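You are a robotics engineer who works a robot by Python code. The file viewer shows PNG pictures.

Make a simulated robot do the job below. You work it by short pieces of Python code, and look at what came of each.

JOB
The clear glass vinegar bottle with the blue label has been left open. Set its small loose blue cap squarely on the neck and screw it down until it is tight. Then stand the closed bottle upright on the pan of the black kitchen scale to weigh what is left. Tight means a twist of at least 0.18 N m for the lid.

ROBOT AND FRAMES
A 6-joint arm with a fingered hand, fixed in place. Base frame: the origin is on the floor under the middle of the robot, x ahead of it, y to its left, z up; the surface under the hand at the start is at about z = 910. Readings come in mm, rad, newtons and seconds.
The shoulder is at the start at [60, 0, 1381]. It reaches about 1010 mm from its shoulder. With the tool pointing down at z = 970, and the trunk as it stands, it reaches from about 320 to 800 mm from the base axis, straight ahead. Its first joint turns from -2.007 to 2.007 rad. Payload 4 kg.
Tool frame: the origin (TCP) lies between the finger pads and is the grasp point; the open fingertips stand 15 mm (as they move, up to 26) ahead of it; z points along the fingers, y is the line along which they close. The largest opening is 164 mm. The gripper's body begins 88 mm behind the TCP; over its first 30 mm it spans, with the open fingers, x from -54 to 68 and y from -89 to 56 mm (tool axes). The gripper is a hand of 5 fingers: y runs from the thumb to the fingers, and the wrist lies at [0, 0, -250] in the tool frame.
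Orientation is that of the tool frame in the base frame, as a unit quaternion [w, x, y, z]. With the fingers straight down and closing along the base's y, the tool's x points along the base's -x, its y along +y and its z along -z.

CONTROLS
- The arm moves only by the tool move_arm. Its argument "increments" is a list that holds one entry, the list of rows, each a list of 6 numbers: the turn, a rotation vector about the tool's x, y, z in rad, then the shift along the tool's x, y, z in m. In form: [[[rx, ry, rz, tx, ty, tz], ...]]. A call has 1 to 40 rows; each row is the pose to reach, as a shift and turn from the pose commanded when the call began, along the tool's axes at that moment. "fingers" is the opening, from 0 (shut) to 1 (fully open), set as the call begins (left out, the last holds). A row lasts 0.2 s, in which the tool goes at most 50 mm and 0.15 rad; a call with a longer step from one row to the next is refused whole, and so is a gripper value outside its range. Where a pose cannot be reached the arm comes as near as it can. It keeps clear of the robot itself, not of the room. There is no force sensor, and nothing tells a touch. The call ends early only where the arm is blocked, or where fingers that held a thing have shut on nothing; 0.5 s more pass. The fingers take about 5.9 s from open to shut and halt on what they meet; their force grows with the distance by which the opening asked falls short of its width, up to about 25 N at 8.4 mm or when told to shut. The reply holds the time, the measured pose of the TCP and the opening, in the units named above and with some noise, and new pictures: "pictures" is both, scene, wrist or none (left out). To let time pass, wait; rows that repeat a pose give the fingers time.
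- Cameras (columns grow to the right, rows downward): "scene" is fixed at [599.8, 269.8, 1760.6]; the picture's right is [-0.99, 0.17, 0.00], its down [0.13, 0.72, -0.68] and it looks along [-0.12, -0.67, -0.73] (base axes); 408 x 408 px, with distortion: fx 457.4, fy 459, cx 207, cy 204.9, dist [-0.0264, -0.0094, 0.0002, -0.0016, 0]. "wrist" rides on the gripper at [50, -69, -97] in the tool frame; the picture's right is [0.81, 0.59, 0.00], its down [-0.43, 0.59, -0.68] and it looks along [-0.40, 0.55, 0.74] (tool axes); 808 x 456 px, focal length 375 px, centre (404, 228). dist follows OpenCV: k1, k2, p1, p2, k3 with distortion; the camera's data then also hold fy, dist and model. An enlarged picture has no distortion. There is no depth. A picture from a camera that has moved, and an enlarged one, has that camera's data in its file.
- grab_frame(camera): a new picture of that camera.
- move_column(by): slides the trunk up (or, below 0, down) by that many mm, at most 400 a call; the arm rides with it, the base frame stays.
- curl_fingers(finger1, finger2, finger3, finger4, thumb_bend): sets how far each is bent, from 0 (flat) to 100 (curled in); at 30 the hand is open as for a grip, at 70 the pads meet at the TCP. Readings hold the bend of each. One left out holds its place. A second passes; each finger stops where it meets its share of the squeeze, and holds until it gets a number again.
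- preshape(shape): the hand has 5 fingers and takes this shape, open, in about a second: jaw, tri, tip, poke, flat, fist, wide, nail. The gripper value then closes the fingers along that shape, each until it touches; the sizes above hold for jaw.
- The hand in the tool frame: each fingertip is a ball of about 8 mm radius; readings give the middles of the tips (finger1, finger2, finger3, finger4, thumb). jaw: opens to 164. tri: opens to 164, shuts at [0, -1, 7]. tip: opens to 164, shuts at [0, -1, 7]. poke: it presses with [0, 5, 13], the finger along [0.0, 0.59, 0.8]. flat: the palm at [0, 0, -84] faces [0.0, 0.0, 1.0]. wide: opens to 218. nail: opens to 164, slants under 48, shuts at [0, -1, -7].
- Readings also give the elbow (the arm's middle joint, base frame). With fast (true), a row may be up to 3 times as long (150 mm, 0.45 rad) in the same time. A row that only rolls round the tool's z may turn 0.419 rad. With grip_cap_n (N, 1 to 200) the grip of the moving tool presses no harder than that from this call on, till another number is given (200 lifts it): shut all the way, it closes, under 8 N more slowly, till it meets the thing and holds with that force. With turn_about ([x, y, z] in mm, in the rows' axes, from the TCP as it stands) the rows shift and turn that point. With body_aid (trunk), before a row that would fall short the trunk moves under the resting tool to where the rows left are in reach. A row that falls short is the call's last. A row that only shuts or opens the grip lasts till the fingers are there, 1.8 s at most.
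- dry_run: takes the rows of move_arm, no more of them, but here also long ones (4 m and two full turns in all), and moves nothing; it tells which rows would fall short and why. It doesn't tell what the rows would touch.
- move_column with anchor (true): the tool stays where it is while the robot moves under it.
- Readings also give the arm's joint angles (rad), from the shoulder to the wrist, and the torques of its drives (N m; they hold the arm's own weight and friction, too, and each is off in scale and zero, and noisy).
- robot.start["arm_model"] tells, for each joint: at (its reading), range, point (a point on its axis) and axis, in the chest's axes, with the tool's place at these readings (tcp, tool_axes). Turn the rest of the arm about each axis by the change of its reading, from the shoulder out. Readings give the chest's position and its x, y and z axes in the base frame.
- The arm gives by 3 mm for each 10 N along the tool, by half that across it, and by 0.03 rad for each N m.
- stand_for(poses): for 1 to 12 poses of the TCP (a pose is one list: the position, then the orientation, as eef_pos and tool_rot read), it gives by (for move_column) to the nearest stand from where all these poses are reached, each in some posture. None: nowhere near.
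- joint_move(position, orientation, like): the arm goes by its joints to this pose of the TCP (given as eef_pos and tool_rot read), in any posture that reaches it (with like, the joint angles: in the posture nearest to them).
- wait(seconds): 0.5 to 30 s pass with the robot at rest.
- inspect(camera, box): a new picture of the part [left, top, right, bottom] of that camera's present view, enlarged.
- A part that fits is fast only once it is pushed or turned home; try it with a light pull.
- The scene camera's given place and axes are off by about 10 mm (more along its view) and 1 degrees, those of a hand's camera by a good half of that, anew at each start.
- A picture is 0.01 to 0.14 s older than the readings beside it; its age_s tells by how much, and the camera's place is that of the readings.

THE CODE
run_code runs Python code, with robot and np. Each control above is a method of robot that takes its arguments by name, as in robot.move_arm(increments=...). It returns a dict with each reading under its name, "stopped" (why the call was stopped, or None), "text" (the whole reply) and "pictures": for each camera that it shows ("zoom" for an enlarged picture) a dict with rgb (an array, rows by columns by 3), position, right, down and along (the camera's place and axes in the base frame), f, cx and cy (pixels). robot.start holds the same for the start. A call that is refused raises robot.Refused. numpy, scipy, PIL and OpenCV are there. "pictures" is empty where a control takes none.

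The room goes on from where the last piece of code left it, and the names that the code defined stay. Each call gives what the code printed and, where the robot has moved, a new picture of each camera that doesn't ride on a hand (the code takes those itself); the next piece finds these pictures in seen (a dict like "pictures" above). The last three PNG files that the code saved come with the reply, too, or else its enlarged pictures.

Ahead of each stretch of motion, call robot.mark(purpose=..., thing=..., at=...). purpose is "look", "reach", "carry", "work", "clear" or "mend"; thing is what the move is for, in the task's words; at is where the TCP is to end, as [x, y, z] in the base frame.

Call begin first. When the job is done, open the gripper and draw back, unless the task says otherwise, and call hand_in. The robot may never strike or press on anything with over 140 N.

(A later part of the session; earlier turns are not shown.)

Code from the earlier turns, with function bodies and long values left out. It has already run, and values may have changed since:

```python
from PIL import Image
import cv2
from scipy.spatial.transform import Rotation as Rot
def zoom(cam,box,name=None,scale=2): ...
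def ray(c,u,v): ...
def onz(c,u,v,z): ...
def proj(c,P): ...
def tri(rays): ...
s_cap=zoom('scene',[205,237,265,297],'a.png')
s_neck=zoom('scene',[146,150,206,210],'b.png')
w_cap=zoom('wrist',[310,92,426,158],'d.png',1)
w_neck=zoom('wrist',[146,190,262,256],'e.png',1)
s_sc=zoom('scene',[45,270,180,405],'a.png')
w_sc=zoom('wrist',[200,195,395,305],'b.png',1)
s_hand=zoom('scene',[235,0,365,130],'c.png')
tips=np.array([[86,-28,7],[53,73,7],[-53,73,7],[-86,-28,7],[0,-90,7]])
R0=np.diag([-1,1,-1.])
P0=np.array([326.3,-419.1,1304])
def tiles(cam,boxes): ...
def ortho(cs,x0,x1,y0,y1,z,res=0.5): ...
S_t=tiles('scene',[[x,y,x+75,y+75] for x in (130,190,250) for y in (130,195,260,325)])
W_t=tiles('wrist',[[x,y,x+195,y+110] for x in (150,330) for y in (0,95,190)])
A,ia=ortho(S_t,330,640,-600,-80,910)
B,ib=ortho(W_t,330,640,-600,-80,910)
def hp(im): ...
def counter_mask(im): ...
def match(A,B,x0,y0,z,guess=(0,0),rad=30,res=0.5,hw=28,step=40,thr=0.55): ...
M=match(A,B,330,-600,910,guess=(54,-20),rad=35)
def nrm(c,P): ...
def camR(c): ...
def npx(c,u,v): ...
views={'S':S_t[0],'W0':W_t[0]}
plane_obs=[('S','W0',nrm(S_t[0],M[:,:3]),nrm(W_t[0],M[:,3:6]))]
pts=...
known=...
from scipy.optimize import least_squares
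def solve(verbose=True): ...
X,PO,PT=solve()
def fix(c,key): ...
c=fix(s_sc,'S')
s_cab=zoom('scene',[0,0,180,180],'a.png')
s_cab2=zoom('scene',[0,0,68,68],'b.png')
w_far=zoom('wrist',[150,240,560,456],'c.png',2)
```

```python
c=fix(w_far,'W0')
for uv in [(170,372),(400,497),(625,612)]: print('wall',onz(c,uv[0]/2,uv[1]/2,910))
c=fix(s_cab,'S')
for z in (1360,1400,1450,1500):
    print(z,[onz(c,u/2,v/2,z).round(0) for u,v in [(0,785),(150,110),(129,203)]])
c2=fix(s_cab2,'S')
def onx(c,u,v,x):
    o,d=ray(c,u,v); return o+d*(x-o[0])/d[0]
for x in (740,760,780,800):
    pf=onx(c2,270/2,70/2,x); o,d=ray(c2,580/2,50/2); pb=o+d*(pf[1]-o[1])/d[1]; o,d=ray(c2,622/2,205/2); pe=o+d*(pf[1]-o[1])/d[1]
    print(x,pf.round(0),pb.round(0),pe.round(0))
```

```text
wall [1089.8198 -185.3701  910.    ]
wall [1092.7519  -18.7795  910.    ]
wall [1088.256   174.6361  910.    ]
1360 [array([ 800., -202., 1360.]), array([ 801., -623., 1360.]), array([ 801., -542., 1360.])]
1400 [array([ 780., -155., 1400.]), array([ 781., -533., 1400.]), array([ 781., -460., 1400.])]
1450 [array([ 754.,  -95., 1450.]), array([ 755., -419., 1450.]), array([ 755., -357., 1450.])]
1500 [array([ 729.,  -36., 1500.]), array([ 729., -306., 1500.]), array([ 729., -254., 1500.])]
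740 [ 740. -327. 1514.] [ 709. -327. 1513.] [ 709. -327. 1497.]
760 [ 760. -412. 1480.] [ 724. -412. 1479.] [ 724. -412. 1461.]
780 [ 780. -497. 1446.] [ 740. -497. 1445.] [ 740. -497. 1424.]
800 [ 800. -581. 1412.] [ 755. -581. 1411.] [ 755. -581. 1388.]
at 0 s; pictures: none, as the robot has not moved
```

```python
cmdP=P0.copy(); cmdR=R0.copy(); LOG=[]
def Rz(a): return Rot.from_rotvec([0,0,a]).as_matrix()
def rows_for(poses):
    return [list(map(float,np.r_[Rot.from_matrix(cmdR.T@R).as_rotvec(),cmdR.T@(np.array(P)-cmdP)/1000])) for P,R in poses]
def q2R(q): return Rot.from_quat([q[1],q[2],q[3],q[0]]).as_matrix()
def go(poses,quiet=False,**kw):
    global cmdP,cmdR
    r=robot.move_arm(increments=[rows_for(poses)],**kw)
    cmdP=np.array(poses[-1][0],float); cmdR=poses[-1][1].copy()
    LOG.append((cmdP.copy(),cmdR.copy(),r))
    if not quiet: print(r['text']); print('cmd',cmdP,'err',np.array(r['eef_pos'])-cmdP,'rot err',Rot.from_matrix(q2R(r['tool_rot'])@cmdR.T).as_rotvec())
    if r['stopped']: print('STOPPED',r['stopped'])
    return r
def ease(n): 
    t=np.arange(1,n+1)/n; return t*t*(3-2*t)
def bez(ctrl,s):
    c=[np.array(p,float) for p in ctrl]
    while len(c)>1: c=[(1-s)*a+s*b for a,b in zip(c,c[1:])]
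    return c[0]
def path(ctrl,R1,n):
    rv=Rot.from_matrix(R1@cmdR.T).as_rotvec()
    return [(bez([cmdP]+ctrl,s),Rot.from_rotvec(rv*s).as_matrix()@cmdR) for s in ease(n)]
Rg=Rz(0.66)@R0
ps=path([[455,-324,1180],[459.5,-320.5,995]],Rg,16)
print(robot.dry_run(increments=[rows_for(ps)])['text'])
robot.mark(purpose='reach',thing='small loose blue cap',at=[459.5,-320.5,932])
r=go(ps,fingers=0.40,pictures='wrist')
z=r['pictures']['wrist']; print(z['position'],z['position']-cmdR@np.array([50,-68.8,-97]))
Image.fromarray(z['rgb']).save('a.png')
```

```text
every row is in reach
fingertips at the last pose, as now bent (base frame): [[410.0, -394.0, 987.0], [373.0, -295.0, 987.0], [457.0, -230.0, 987.0], [544.0, -290.0, 987.0], [515.0, -391.0, 987.0]]
t: 4.3
eef_pos: [460.4, -319.5, 994.9]
tool_rot: [-0.002, -0.324, 0.946, 0.0]
finger_gap: 64.2
shape: jaw
bend: [54.0, 54.0, 54.0, 54.0, 54.0]
fingertips: [[38.3, -13.0, 6.9], [24.1, 33.0, 7.3], [-23.5, 33.8, 7.2], [-38.9, -12.5, 7.2], [-0.3, -40.4, 7.2]]
joint angles: [0.675, 0.846, 0.0, 1.815, -0.002, 0.482, -2.904]
joint torques: [0.69, -23.33, 1.13, -5.58, -0.22, 0.02, 0.34]
elbow: [284.6, -181.9, 1587.8]
joints allow a turn about the tool's z of: [5.934, 0.0]
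trunk travel left (down, up): [-909.0, 81.0]
chest position: [2.1, -1.3, 1380.7]
chest axes: [[1.0, 0.0, -0.0014], [0.0, 1.0, 0.0006], [0.0014, -0.0006, 1.0]]
cmd [ 459.5 -320.5  995. ] err [ 0.9  1.  -0.1] rot err [-0.0013  0.0038 -0.0001]
[ 463.3 -406.  1092.2] [ 460.6172 -320.9927  995.2   ]
at 4 s; pictures: scene, a.png
```

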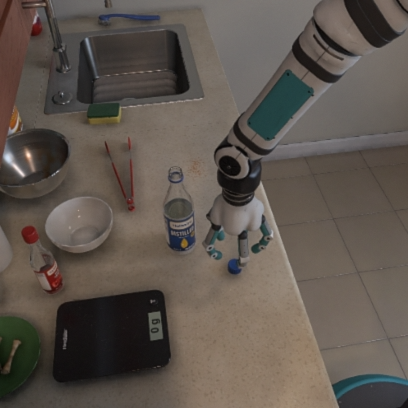

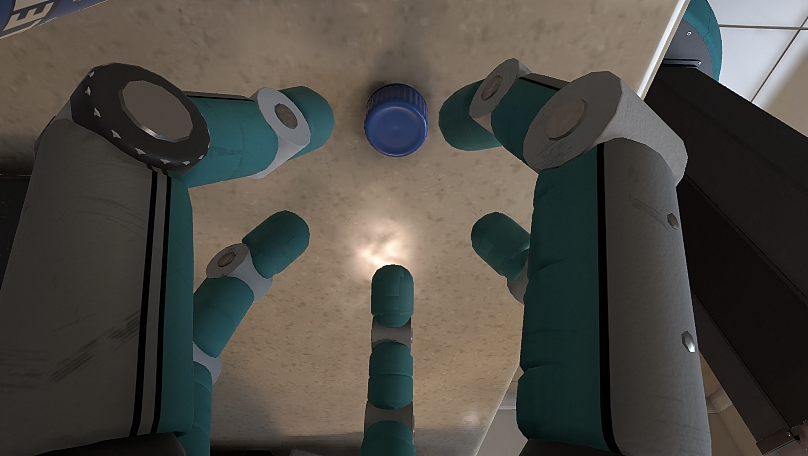

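```python
W1_t=tiles('wrist',[[200,0,600,226],[200,200,600,426]])
views['W1']=W1_t[0]
def add_plane(key,T,box,rad=30,hw=20,step=20):
    Sf=[fix(c,'S') for c in S_t]
    A,_=ortho(Sf,*box,910); B,_=ortho(T,*box,910)
    M=match(A,B,box[0],box[2],910,rad=rad,hw=hw,step=step); print(len(M))
    plane_obs.append(('S',key,nrm(Sf[0],M[:,:3]),nrm(T[0],M[:,3:6]))); return M
M=add_plane('W1',W1_t,(345,620,-400,-80))
w1_cap=zoom('wrist',[270,50,530,197],'a.png',1)
w1_tips=zoom('wrist',[225,60,585,340],'b.png',2)
s1=zoom('scene',[195,195,285,285],'c.png')
```

```text
194
a.png (456, 808, 3) 1162.8 416.4 552.2
b.png (456, 808, 3) 610.5 402.4 273.6
c.png (408, 408, 3) 2069.0 54.2 45.2
at 4 s; pictures: a.png, b.png, c.png
```

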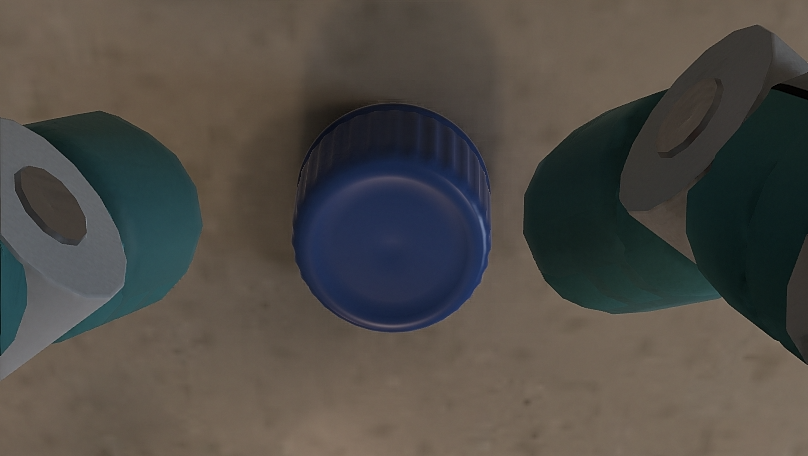

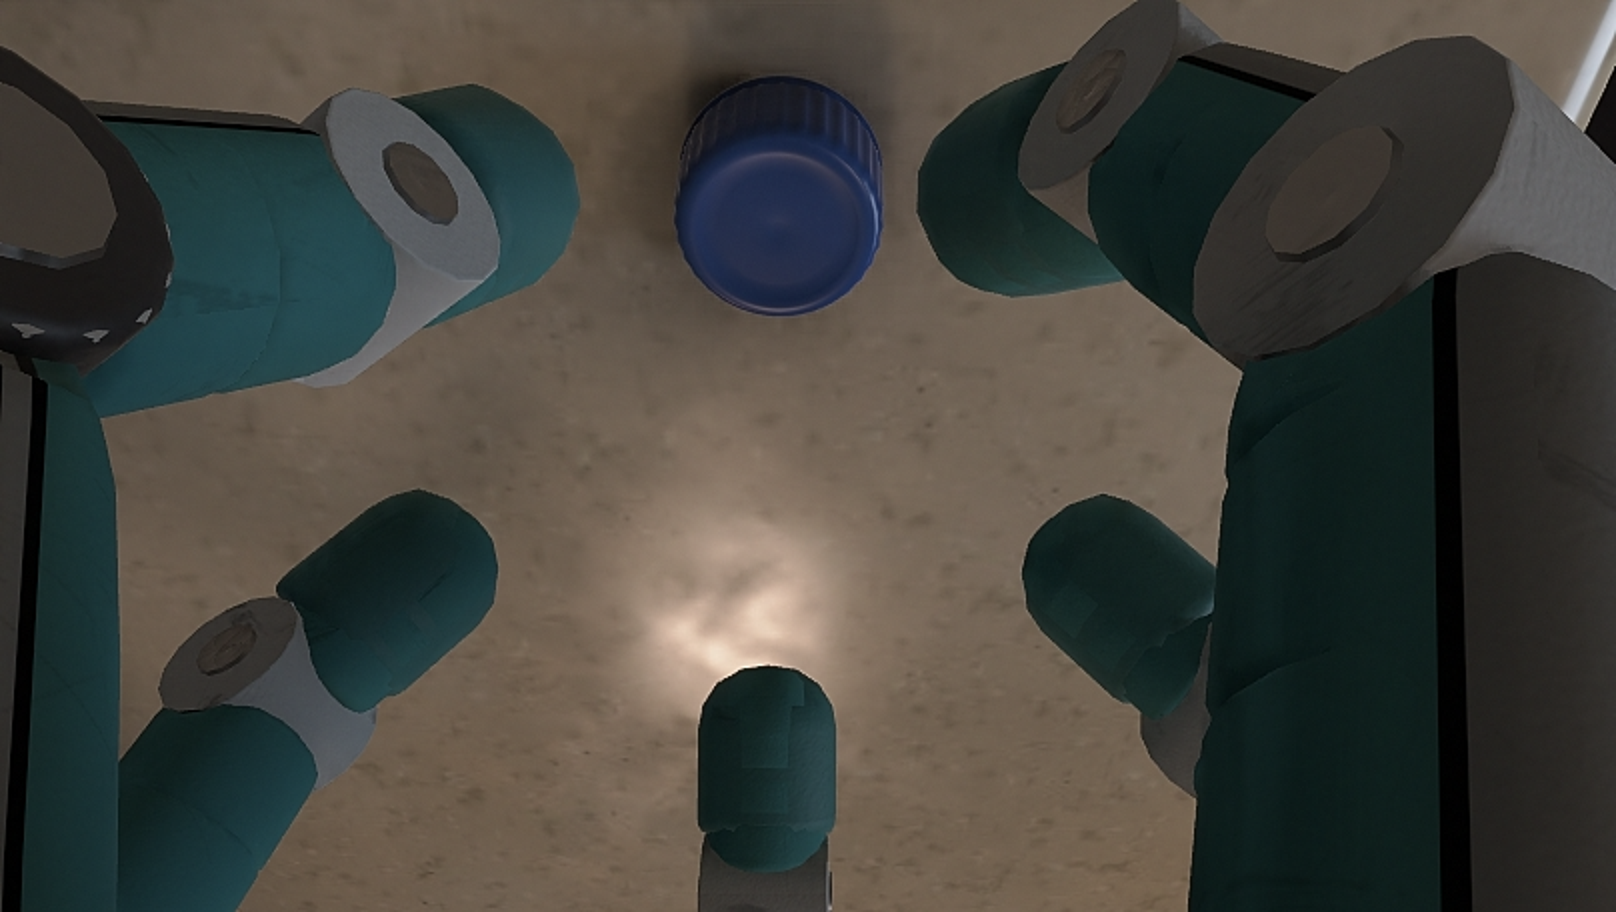

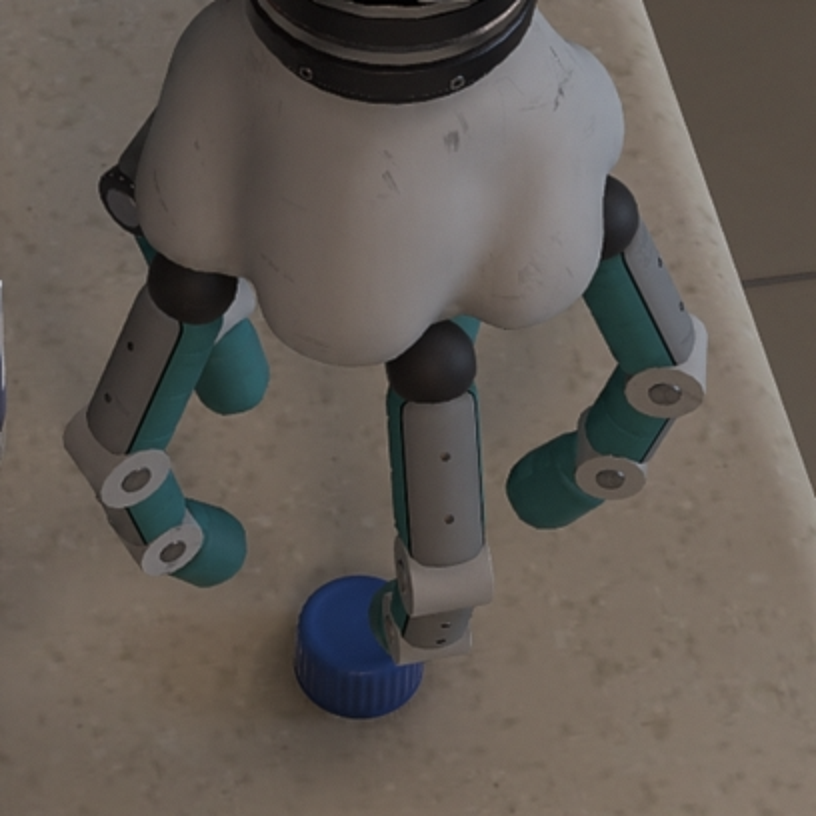

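```python
ang=np.radians([-18,54,126,198,270])
def tipsat(rad): return np.c_[rad*np.cos(ang),rad*np.sin(ang),np.full(5,7.1)]
P1=np.array([460.2,-320.4,995.0]); T1=tipsat(40.6)@cmdR.T+P1
for i,uv in {4:(468,194),0:(1028,188),3:(420,568),1:(1100,571),2:(767,732)}.items(): known.append(('W1',npx(w1_tips,uv[0]/2,uv[1]/2),T1[i],0.8))
for i,uv in {4:(234,380),3:(210,550),1:(543,492)}.items(): known.append(('S',npx(s1,uv[0]/2,uv[1]/2),T1[i],1.0))
pts['cap'].append(('W1',npx(w1_cap,391,250)))
X,PO,PT=solve()
def circ(C,r,n=90):
    a=np.linspace(0,2*np.pi,n); return np.c_[C[0]+r*np.cos(a),C[1]+r*np.sin(a),np.full(n,C[2])]
def overlay(c,key,curves,name,scale=2):
    im=np.array(Image.fromarray(c['rgb']).resize((c['rgb'].shape[1]*scale,c['rgb'].shape[0]*scale),Image.BICUBIC))
    im=np.clip(im*1.4,0,255).astype(np.uint8); cf=fix(c,key) if key else c
    for cu in curves:
        for u,v in proj(cf,cu)*scale: cv2.circle(im,(int(u),int(v)),1,(255,255,0),-1)
    Image.fromarray(im).save(name)
cp=PT['cap']; cv=[circ(cp,14),circ([cp[0],cp[1],X[12]],16)]
overlay(w1_cap,'W1',cv,'a.png',1); overlay(s_cap,'S',cv,'b.png')
```

```text
cost 46.168643860219035 841
scene [ 0.0057 -0.0188 -0.0006 -4.6126 -1.0301 21.5812] 
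 wrist [ 0.0104 -0.0099 -0.004   6.4248  0.4516  1.9704] [0.0012 0.0025 0.0028 0.8206 0.6785 0.8163] 
 z 911.703305718879 0.5843218733521303
W0 [ 0.0004 -0.      0.0001 -0.0766 -0.1882  0.2367]
W1 [-0.0002 -0.0001 -0.0002  0.2025  0.197  -0.2216]
cap [ 459.2 -320.   929. ] [0.4 0.5 0.8]
mouth [ 566.3 -405.8 1143.7] [0.7 0.8 0.7]
ring [ 566.9 -406.2 1125.7] [0.7 0.8 0.7]
d1 [ 654.6 -230.5  929.9] [0.8 1.  0.9]
d2 [ 630.7 -230.5  930.4] [0.7 0.9 0.9]
d3 [ 630.6 -170.6  930.2] [0.8 0.9 0.9]
d4 [ 654.6 -170.4  930.1] [0.9 1.  0.9]
T [ 646.3 -255.2  932.8] [0.7 0.9 0.9]
at 4 s; pictures: a.png, b.png
```

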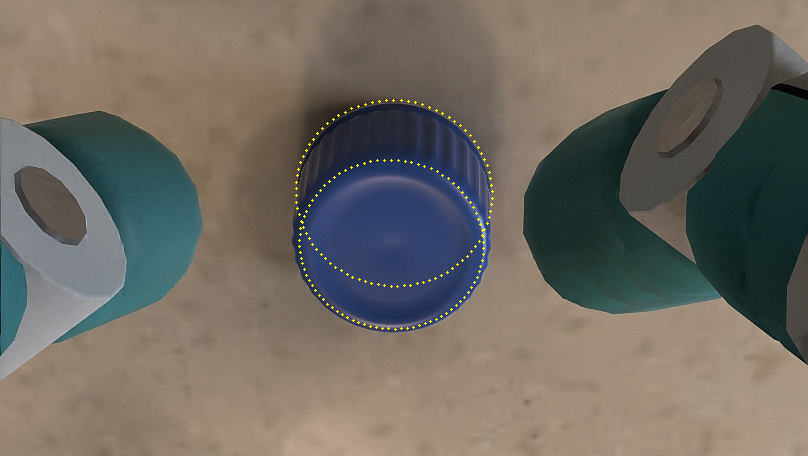

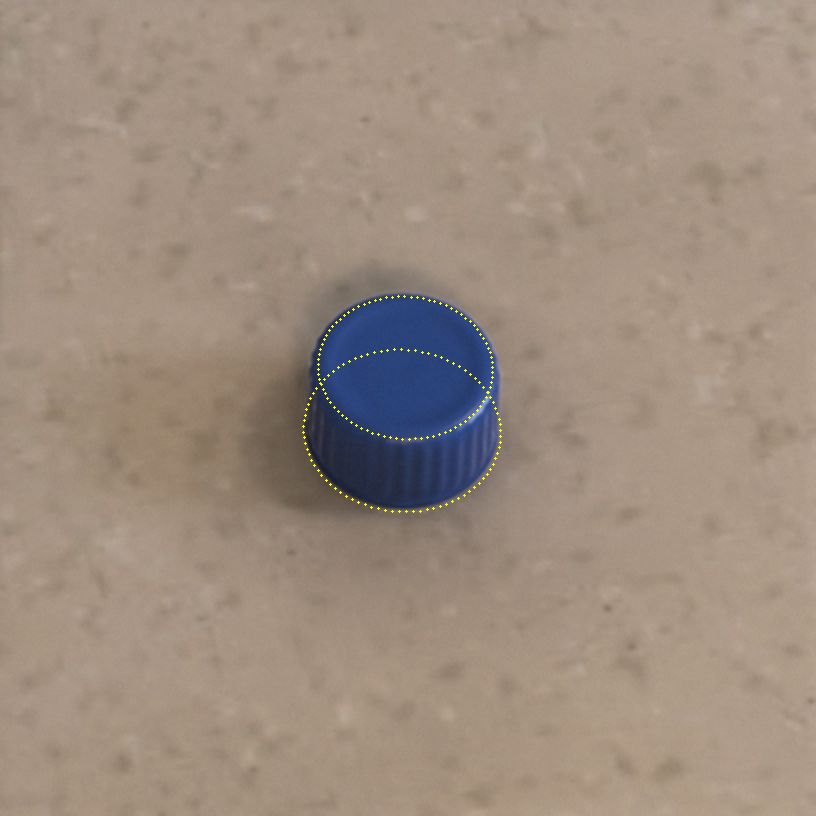

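```python
robot.mark(purpose='reach',thing='small loose blue cap',at=[458.6,-320.1,928.4])
r=go(path([[458.6,-320.1,928.4]],Rg,6),fingers=0.27,quiet=True)
print(r['eef_pos'],r['finger_gap'],r['joint torques'])
r=go([(cmdP,cmdR)],fingers=0.0,pictures='wrist')
z=r['pictures']['wrist']; print(z['position']-cmdR@np.array([50,-68.8,-97]))
w2=zoom('wrist',[250,110,550,280],'a.png',1)
s2=zoom('scene',[195,220,275,300],'b.png')
```

```text
[458.1, -318.7, 927.0] 43.8 [0.85, -24.69, 0.95, -4.51, -0.29, 0.0, 0.35]
t: 7.3
eef_pos: [458.1, -318.7, 927.4]
tool_rot: [-0.002, -0.324, 0.946, 0.0]
finger_gap: 25.4
shape: jaw
bend: [65.0, 64.0, 64.0, 64.0, 64.0]
fingertips: [[19.5, -4.9, 6.0], [12.9, 16.7, 5.2], [-12.3, 17.8, 6.7], [-18.5, -6.0, 5.9], [0.0, -19.1, 5.9]]
joint angles: [0.675, 1.005, 0.0, 1.744, -0.002, 0.394, -2.904]
joint torques: [0.37, -24.39, 1.08, -5.03, -0.26, 0.04, 0.35]
elbow: [310.3, -197.3, 1539.1]
joints allow a turn about the tool's z of: [5.934, 0.0]
trunk travel left (down, up): [-909.0, 81.0]
chest position: [2.2, -1.3, 1380.7]
chest axes: [[1.0, 0.0, -0.0014], [0.0, 1.0, 0.0006], [0.0014, -0.0006, 1.0]]
cmd [ 458.6 -320.1  928.4] err [-0.5  1.4 -1. ] rot err [-0.0013  0.0038 -0.0001]
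[ 458.8172 -319.3927  928.3   ]
a.png (456, 808, 3) 1005.5 414.7 316.5
b.png (408, 408, 3) 2327.9 61.0 -76.0
at 7 s; pictures: scene, a.png, b.png
```

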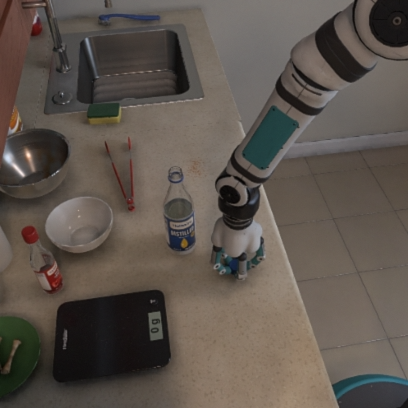

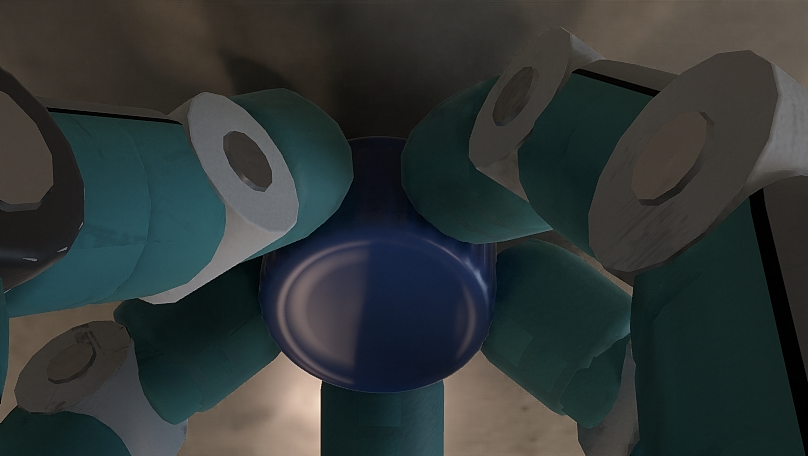

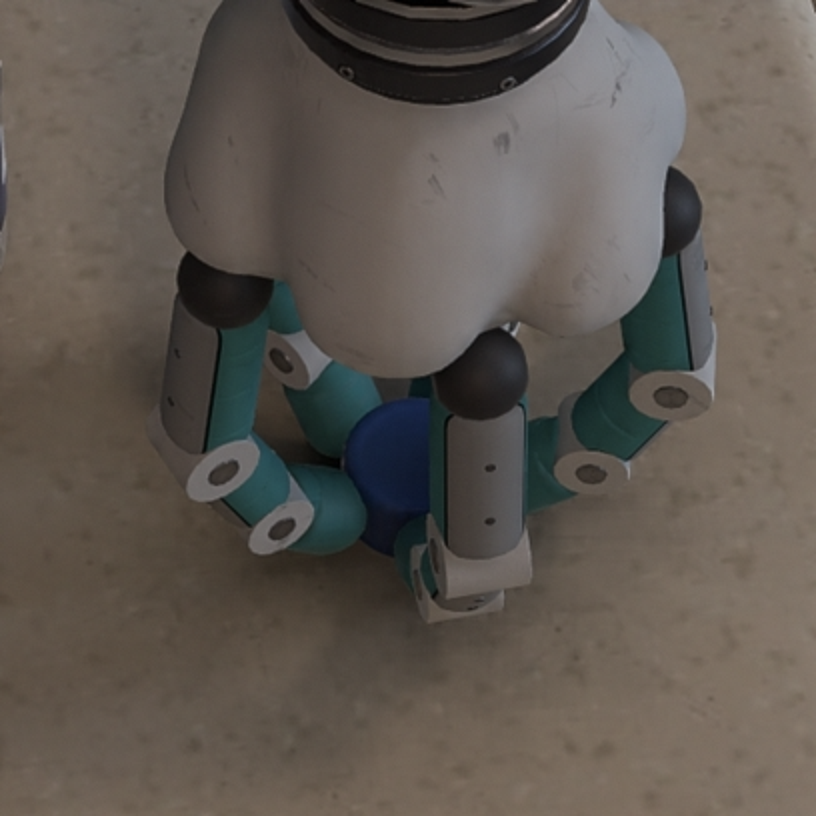

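```python
B=np.array([566.6,-406.0])
ps=path([[458.6,-320.1,1130],[460,-321,1240],[560,-401,1225],[566.3,-406.4,1178]],Rg,16)
for P,_ in ps: print(P.round(0),np.linalg.norm(P[:2]-B).round(0))
print(robot.dry_run(increments=[rows_for(ps)])['text'])
robot.mark(purpose='carry',thing='small loose blue cap',at=[566.3,-406.4,1150])
r=go(ps,pictures='wrist')
z=r['pictures']['wrist']; print(z['position']-cmdR@np.array([50,-68.8,-97]))
Image.fromarray(z['rgb']).save('c.png')
w3=zoom('wrist',[240,95,560,275],'a.png',2)
s3=zoom('scene',[140,125,210,195],'b.png')
```

```text
[ 459. -320.  937.] 138.0
[ 459. -320.  962.] 138.0
[ 459. -320.  998.] 138.0
[ 460. -321. 1041.] 136.0
[ 463. -324. 1085.] 132.0
[ 469. -328. 1126.] 125.0
[ 478. -336. 1160.] 113.0
[ 491. -346. 1185.] 96.0
[ 507. -359. 1201.] 76.0
[ 524. -372. 1208.] 55.0
[ 539. -384. 1207.] 35.0
[ 551. -394. 1201.] 19.0
[ 560. -401. 1193.] 8.0
[ 564. -405. 1186.] 3.0
[ 566. -406. 1180.] 1.0
[ 566. -406. 1178.] 1.0
every row is in reach
fingertips at the last pose, as now bent (base frame): [[554.0, -421.0, 1171.0], [546.0, -400.0, 1172.0], [566.0, -384.0, 1171.0], [585.0, -399.0, 1171.0], [577.0, -420.0, 1171.0]]
t: 10.8
eef_pos: [567.0, -405.4, 1177.3]
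tool_rot: [-0.002, -0.324, 0.946, 0.0]
finger_gap: 25.7
shape: jaw
bend: [65.0, 64.0, 64.0, 64.0, 64.0]
fingertips: [[17.8, -4.7, 5.9], [12.5, 17.2, 4.9], [-12.3, 17.8, 6.7], [-18.5, -6.0, 5.9], [0.0, -19.1, 5.9]]
joint angles: [0.675, 0.798, 0.0, 1.306, 0.0, 1.04, -2.906]
joint torques: [0.19, -26.74, 1.13, -9.01, -0.32, 0.0, 0.39]
elbow: [276.3, -174.1, 1600.8]
joints allow a turn about the tool's z of: [5.934, 0.0]
trunk travel left (down, up): [-909.0, 81.0]
chest position: [2.5, -1.6, 1380.7]
chest axes: [[1.0, 0.0, -0.0017], [0.0, 1.0, 0.0008], [0.0017, -0.0008, 1.0]]
cmd [ 566.3 -406.4 1178. ] err [ 0.7  1.  -0.7] rot err [-0.0013  0.0038 -0.0001]
[ 567.8172 -405.2927 1177.9   ]
a.png (456, 808, 3) 946.5 414.1 336.6
b.png (408, 408, 3) 2664.0 390.2 464.6
at 11 s; pictures: scene, c.png, a.png, b.png
```

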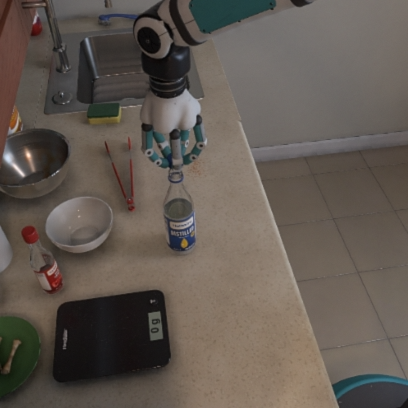

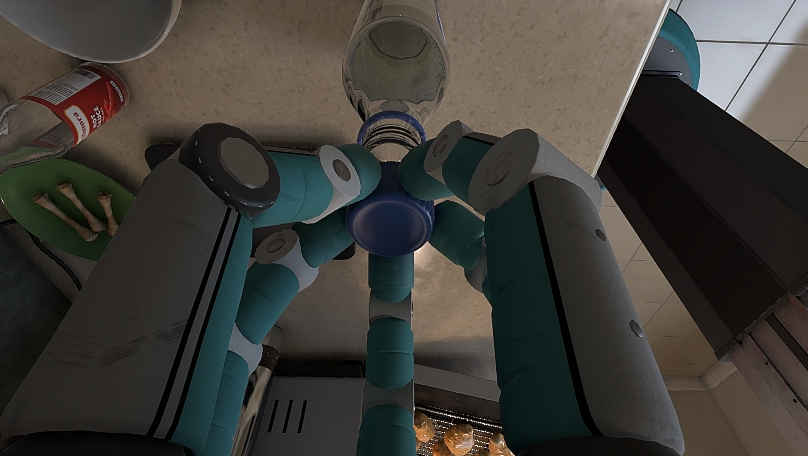

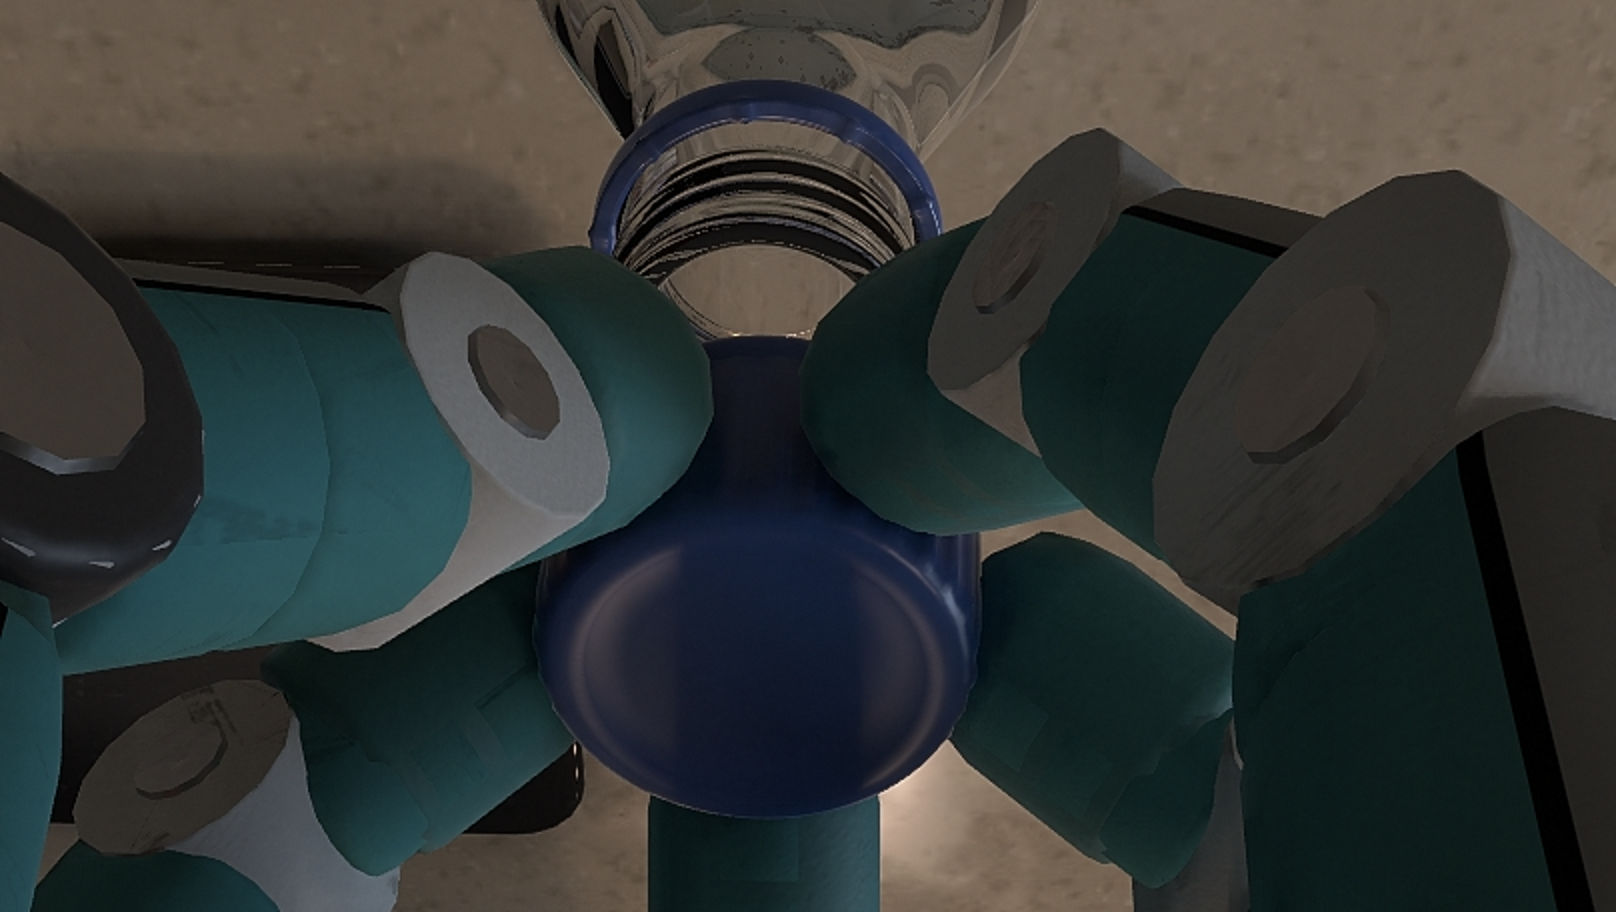

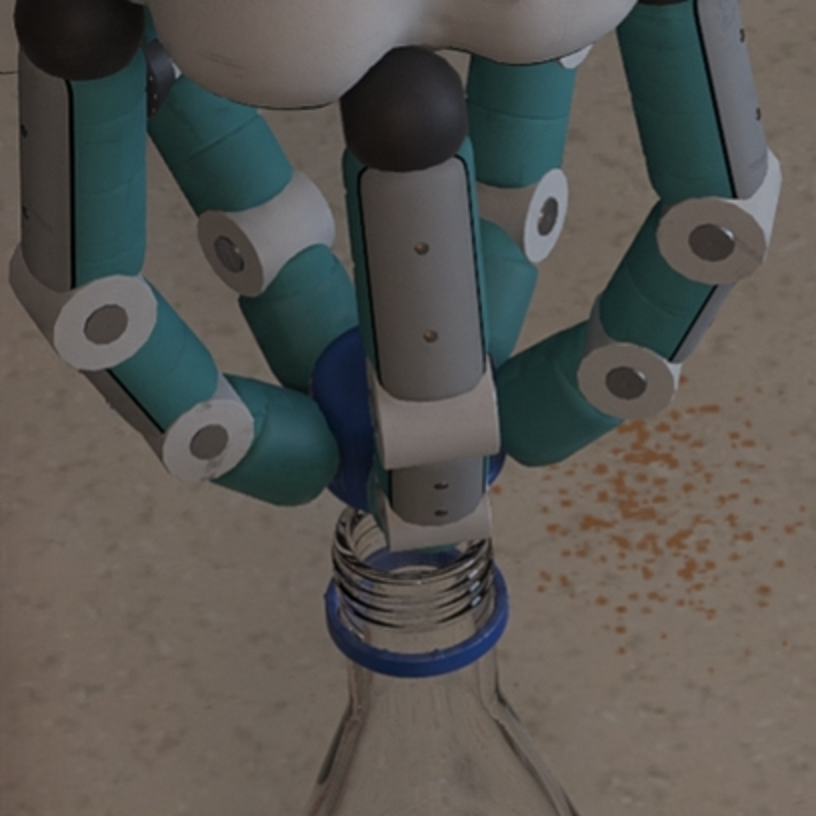

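```python
W3_t=tiles('wrist',[[130,0,400,152],[420,0,690,152]])
views['W3']=W3_t[0]
M=add_plane('W3',W3_t,(345,760,-460,-220))
X,PO,PT=solve()
def fitcirc(obs,C0,r0,fixr=False):
    def f(x):
        r=[]
        for c,uvs in obs:
            for u,v in uvs:
                P=onz(c,u,v,x[2]); r.append(np.linalg.norm(P[:2]-x[:2])-x[3])
        r.append((x[3]-r0)*(100 if fixr else 0.01)); return r
    s=least_squares(f,np.r_[C0,r0]); return s.x,np.round(s.fun,2)
cw=fix(w3,'W3'); cs=fix(s3,'S')
h=lambda L:[(u/2,v/2) for u,v in L]
print('ring bottom',fitcirc([(cw,h([(767,79),(690,95),(845,97),(620,152),(915,158)])),(cs,h([(420,678),(350,659),(485,655),(329,630),(507,620)]))],[567,-406,1124],15.5))
print('cap bottom',fitcirc([(cw,h([(760,335),(710,341),(808,342)])),(cs,h([(330,487),(350,505),(372,514),(503,466),(493,486)]))],[567,-406,1161],15.5,True))
print('cap top',fitcirc([(cw,h([(756,817),(650,795),(878,793),(560,725),(950,735)])),(cs,h([(357,326),(330,342),(314,368)]))],[567,-406,1178],14.5))
cv=[circ([567.3,-405.8,1178.5],14),circ([567.3,-405.8,1161.2],15.5),circ([566.8,-406.1,1123.8],15.5),circ([566.8,-406.1,1143.7],12.3)]
overlay(w3,'W3',cv,'a.png'); overlay(s3,'S',cv,'b.png')
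```

```text
193
cost 63.475275016192185 1233
scene [ 0.0051 -0.0205 -0.0025 -3.0901 -1.3491 21.1734] 
 wrist [ 0.0108 -0.0082 -0.0061  6.4505  0.6017  1.3919] [0.0011 0.0023 0.0025 0.7443 0.6035 0.772 ] 
 z 911.5377859292357 0.5702981929608267
W0 [ 0.0003 -0.0004  0.0001 -0.3847 -0.2532  0.7272]
W1 [-0.0002 -0.0001 -0.0001  0.0019  0.1312  0.3692]
W3 [-0.      0.0003 -0.0001  0.5092  0.1338 -1.0858]
cap [ 459.2 -319.9  928.8] [0.4 0.5 0.8]
mouth [ 566.5 -405.3 1143.7] [0.7 0.7 0.7]
ring [ 567.2 -405.7 1125.7] [0.6 0.7 0.7]
d1 [ 654.4 -229.9  929.7] [0.7 0.9 0.8]
d2 [ 630.5 -229.9  930.2] [0.7 0.8 0.8]
d3 [ 630.3 -170.   930.1] [0.8 0.9 0.8]
d4 [ 654.3 -169.7  929.9] [0.8 0.9 0.8]
T [ 646.2 -254.6  932.6] [0.7 0.9 0.8]
ring bottom (array([ 567.1012, -405.2195, 1124.3701,   15.2279]), array([ 0.03,  0.05, -0.05,  0.19, -0.21,  0.  , -0.18,  0.14, -0.07,  0.08, -0.  ]))
cap bottom (array([ 565.6709, -403.603 , 1162.0782,   15.5   ]), array([ 0.1 ,  0.15, -0.24, -0.24,  0.02,  0.07, -0.23,  0.16, -0.  ]))
cap top (array([ 566.388 , -403.4893, 1179.3282,   14.6684]), array([-0.13,  0.02, -0.02,  0.23,  0.07,  0.01,  0.06, -0.24,  0.  ]))
at 11 s; pictures: a.png, b.png
```

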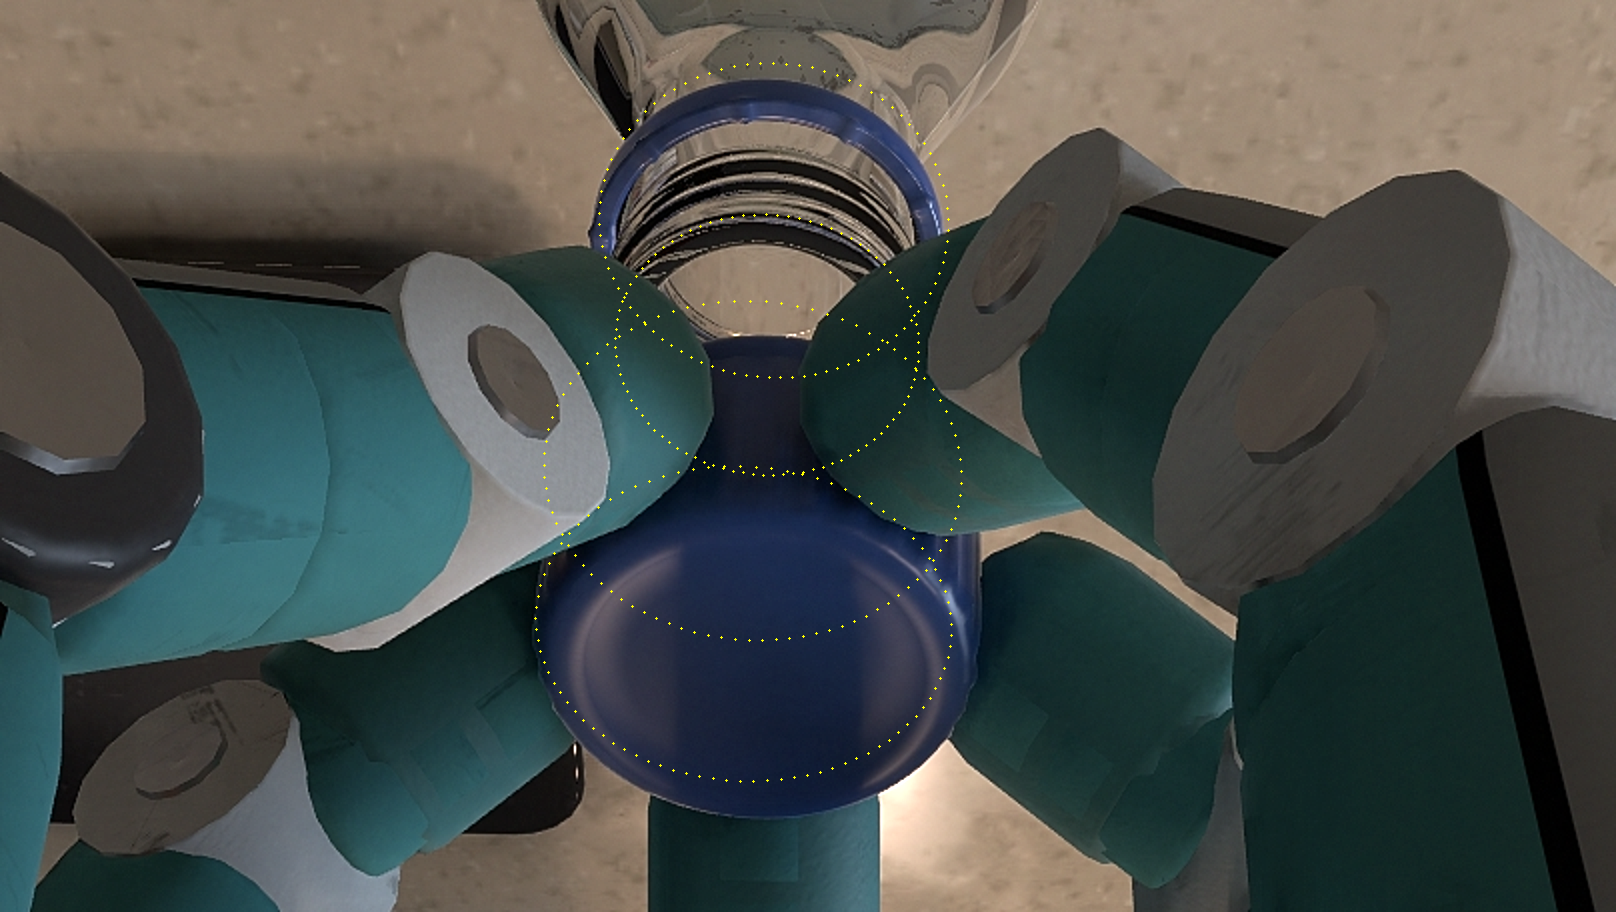

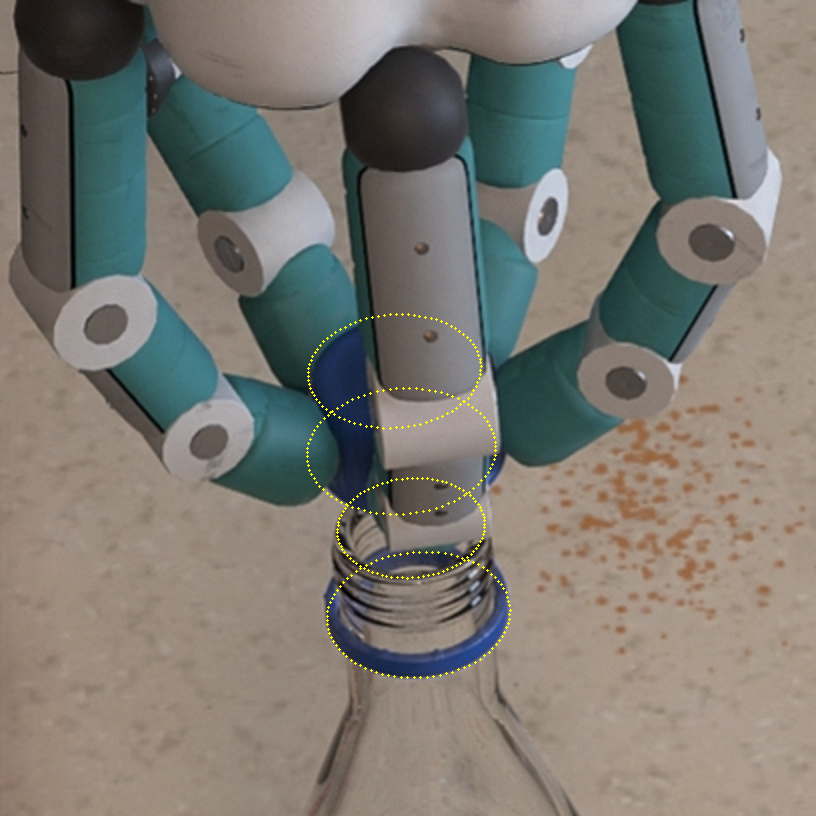

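```python
robot.mark(purpose='carry',thing='small loose blue cap',at=[567.2,-408.1,1149])
zs=[1174,1168,1163,1159,1155,1152,1150,1149]
ps=[([566.3+0.9*min(1,(i+1)/2),-406.4-1.7*min(1,(i+1)/2),zz],Rg) for i,zz in enumerate(zs)]
r=go(ps,pictures='wrist')
z=r['pictures']['wrist']; print(z['position']-cmdR@np.array([50,-68.8,-97]))
w4=zoom('wrist',[240,95,560,275],'a.png',2)
s4=zoom('scene',[140,135,210,205],'b.png')
s4b=zoom('scene',[151,205,211,265],'c.png')
```

```text
t: 12.7
eef_pos: [568.0, -407.8, 1148.4]
tool_rot: [-0.001, -0.324, 0.946, 0.001]
finger_gap: 25.5
shape: jaw
bend: [65.0, 64.0, 64.0, 64.0, 64.0]
fingertips: [[17.6, -6.0, 5.8], [13.2, 17.4, 5.1], [-12.3, 17.8, 6.7], [-18.5, -6.0, 5.9], [-0.2, -19.2, 6.2]]
joint angles: [0.679, 0.841, 0.0, 1.306, 0.0, 0.995, -2.909]
joint torques: [1.07, -27.1, 1.42, -9.16, -0.37, -0.05, 0.33]
elbow: [286.6, -181.3, 1590.2]
joints allow a turn about the tool's z of: [5.934, 0.0]
trunk travel left (down, up): [-909.0, 81.0]
chest position: [2.6, -1.0, 1382.1]
chest axes: [[1.0, 0.0, -0.0018], [0.0, 1.0, 0.0008], [0.0018, -0.0008, 1.0]]
cmd [ 567.2 -408.1 1149. ] err [ 0.8  0.3 -0.6] rot err [ 0.0012  0.0025 -0.0001]
[ 567.6172 -407.8927 1147.4   ]
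a.png (456, 808, 3) 946.5 414.1 336.6
b.png (408, 408, 3) 2664.0 390.2 406.7
c.png (408, 408, 3) 3109.2 380.5 -0.1
at 13 s; pictures: scene, a.png, b.png, c.png
```

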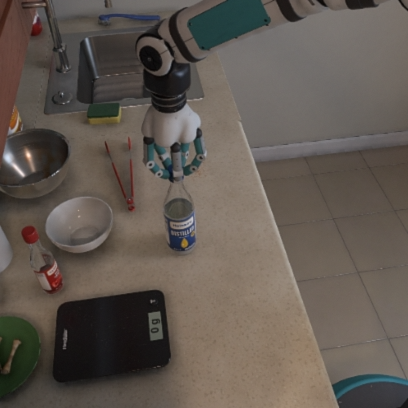

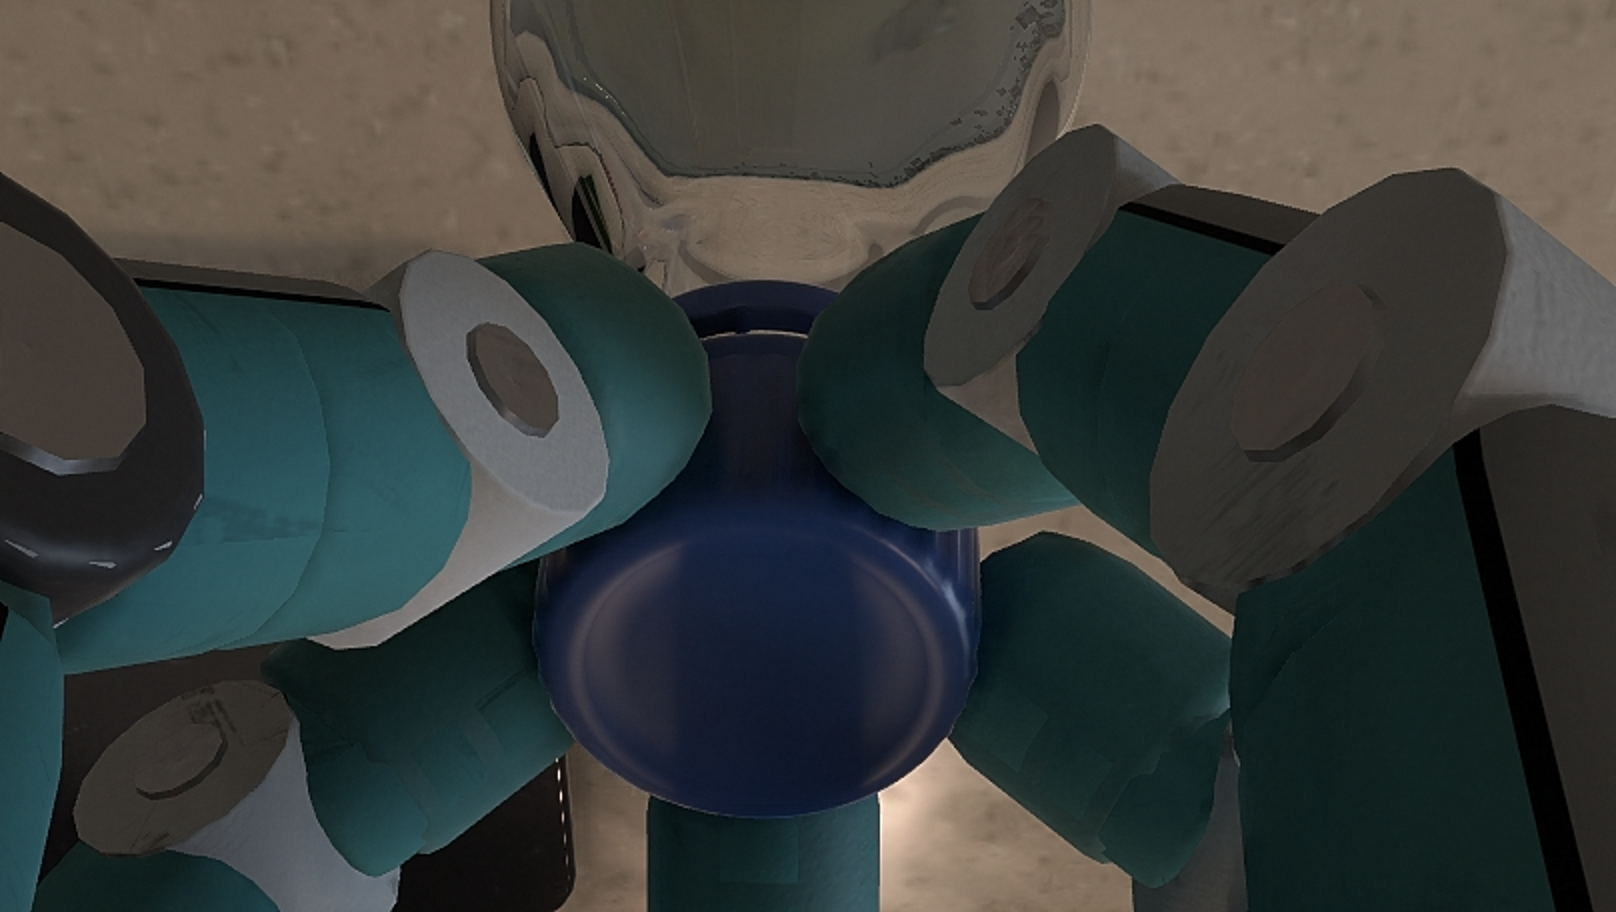

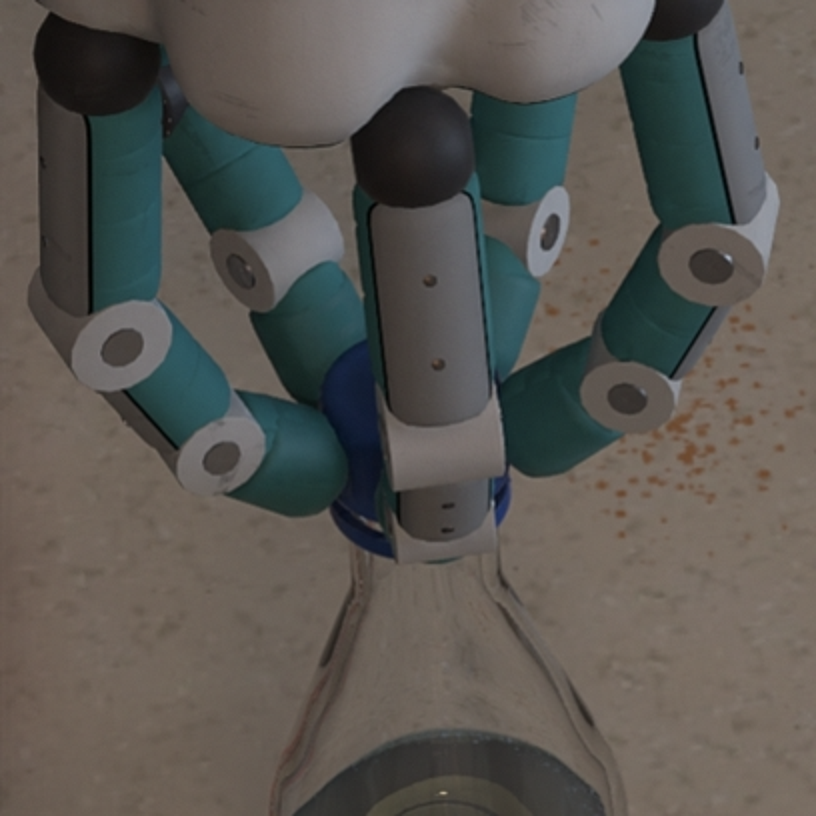

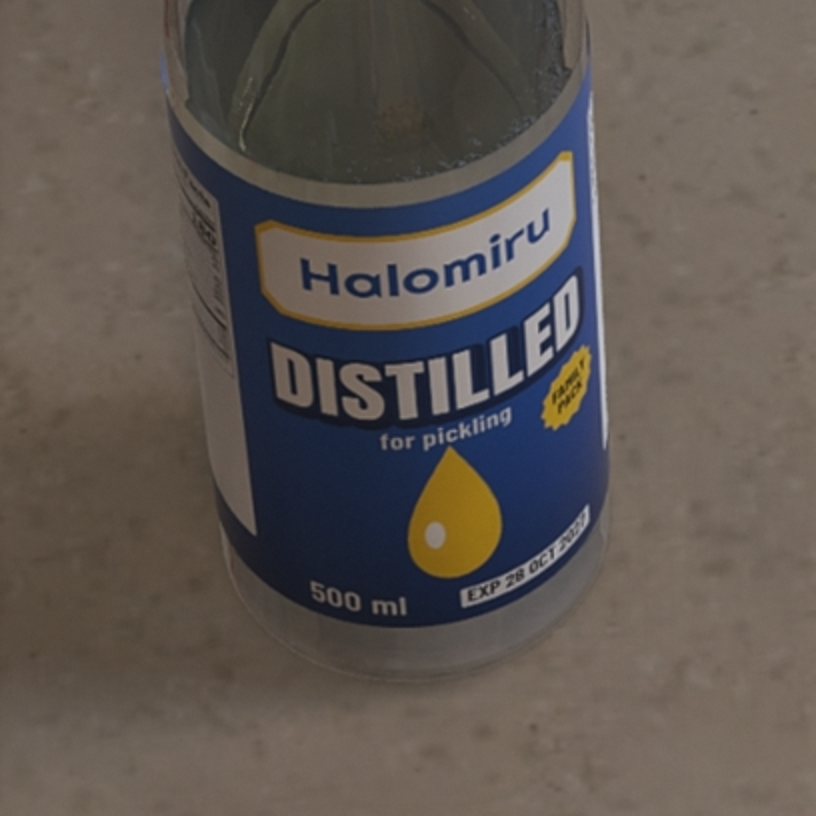

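```python
off=np.array([-0.2,1.8,0]); AX=(cmdP+cmdR@off)[:2]; yaw=0.66
def screw_poses(dyaws,zs):
    out=[]
    for d,zz in zip(dyaws,zs):
        R=Rz(yaw+d)@R0; P=np.r_[AX,zz]-R@off; out.append((P,R))
    return out
robot.mark(purpose='work',thing='small loose blue cap',at=[567.2,-408.1,1144])
d=-np.r_[0,0,0.08,0.25,0.5,0.75,1.0,1.25,1.5,1.72,1.85]
zs=np.r_[1147.3,1146+d[1:]*0.8]
r=go(screw_poses(d,zs),pictures='wrist'); yaw+=d[-1]
w5=zoom('wrist',[240,95,560,275],'a.png',2)
s5=zoom('scene',[140,135,210,205],'b.png')
s5b=zoom('scene',[151,205,211,265],'c.png')
```

```text
t: 15.3
eef_pos: [566.6, -407.5, 1146.1]
tool_rot: [0.002, 0.56, 0.829, -0.002]
finger_gap: 25.4
shape: jaw
bend: [65.0, 64.0, 64.0, 64.0, 64.0]
fingertips: [[18.7, -6.8, 6.0], [13.2, 17.4, 5.1], [-12.6, 18.0, 6.1], [-18.5, -6.0, 5.9], [-0.2, -19.2, 6.2]]
joint angles: [0.677, 0.836, 0.0, 1.321, -0.005, 0.979, -1.056]
joint torques: [1.16, -22.88, 1.04, -6.57, -0.45, 0.33, 0.4]
elbow: [284.5, -179.9, 1587.8]
joints allow a turn about the tool's z of: [4.014, -1.92]
trunk travel left (down, up): [-909.0, 81.0]
chest position: [2.1, -0.7, 1382.1]
chest axes: [[1.0, 0.0, -0.0014], [0.0, 1.0, 0.0005], [0.0014, -0.0005, 1.0]]
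cmd [ 564.509  -407.0387 1144.52  ] err [ 2.091  -0.4613  1.58  ] rot err [-0.0056 -0.0011  0.0018]
a.png (456, 808, 3) 946.5 414.1 336.6
b.png (408, 408, 3) 2664.0 390.2 406.7
c.png (408, 408, 3) 3109.2 380.5 -0.1
at 15 s; pictures: scene, a.png, b.png, c.png
```

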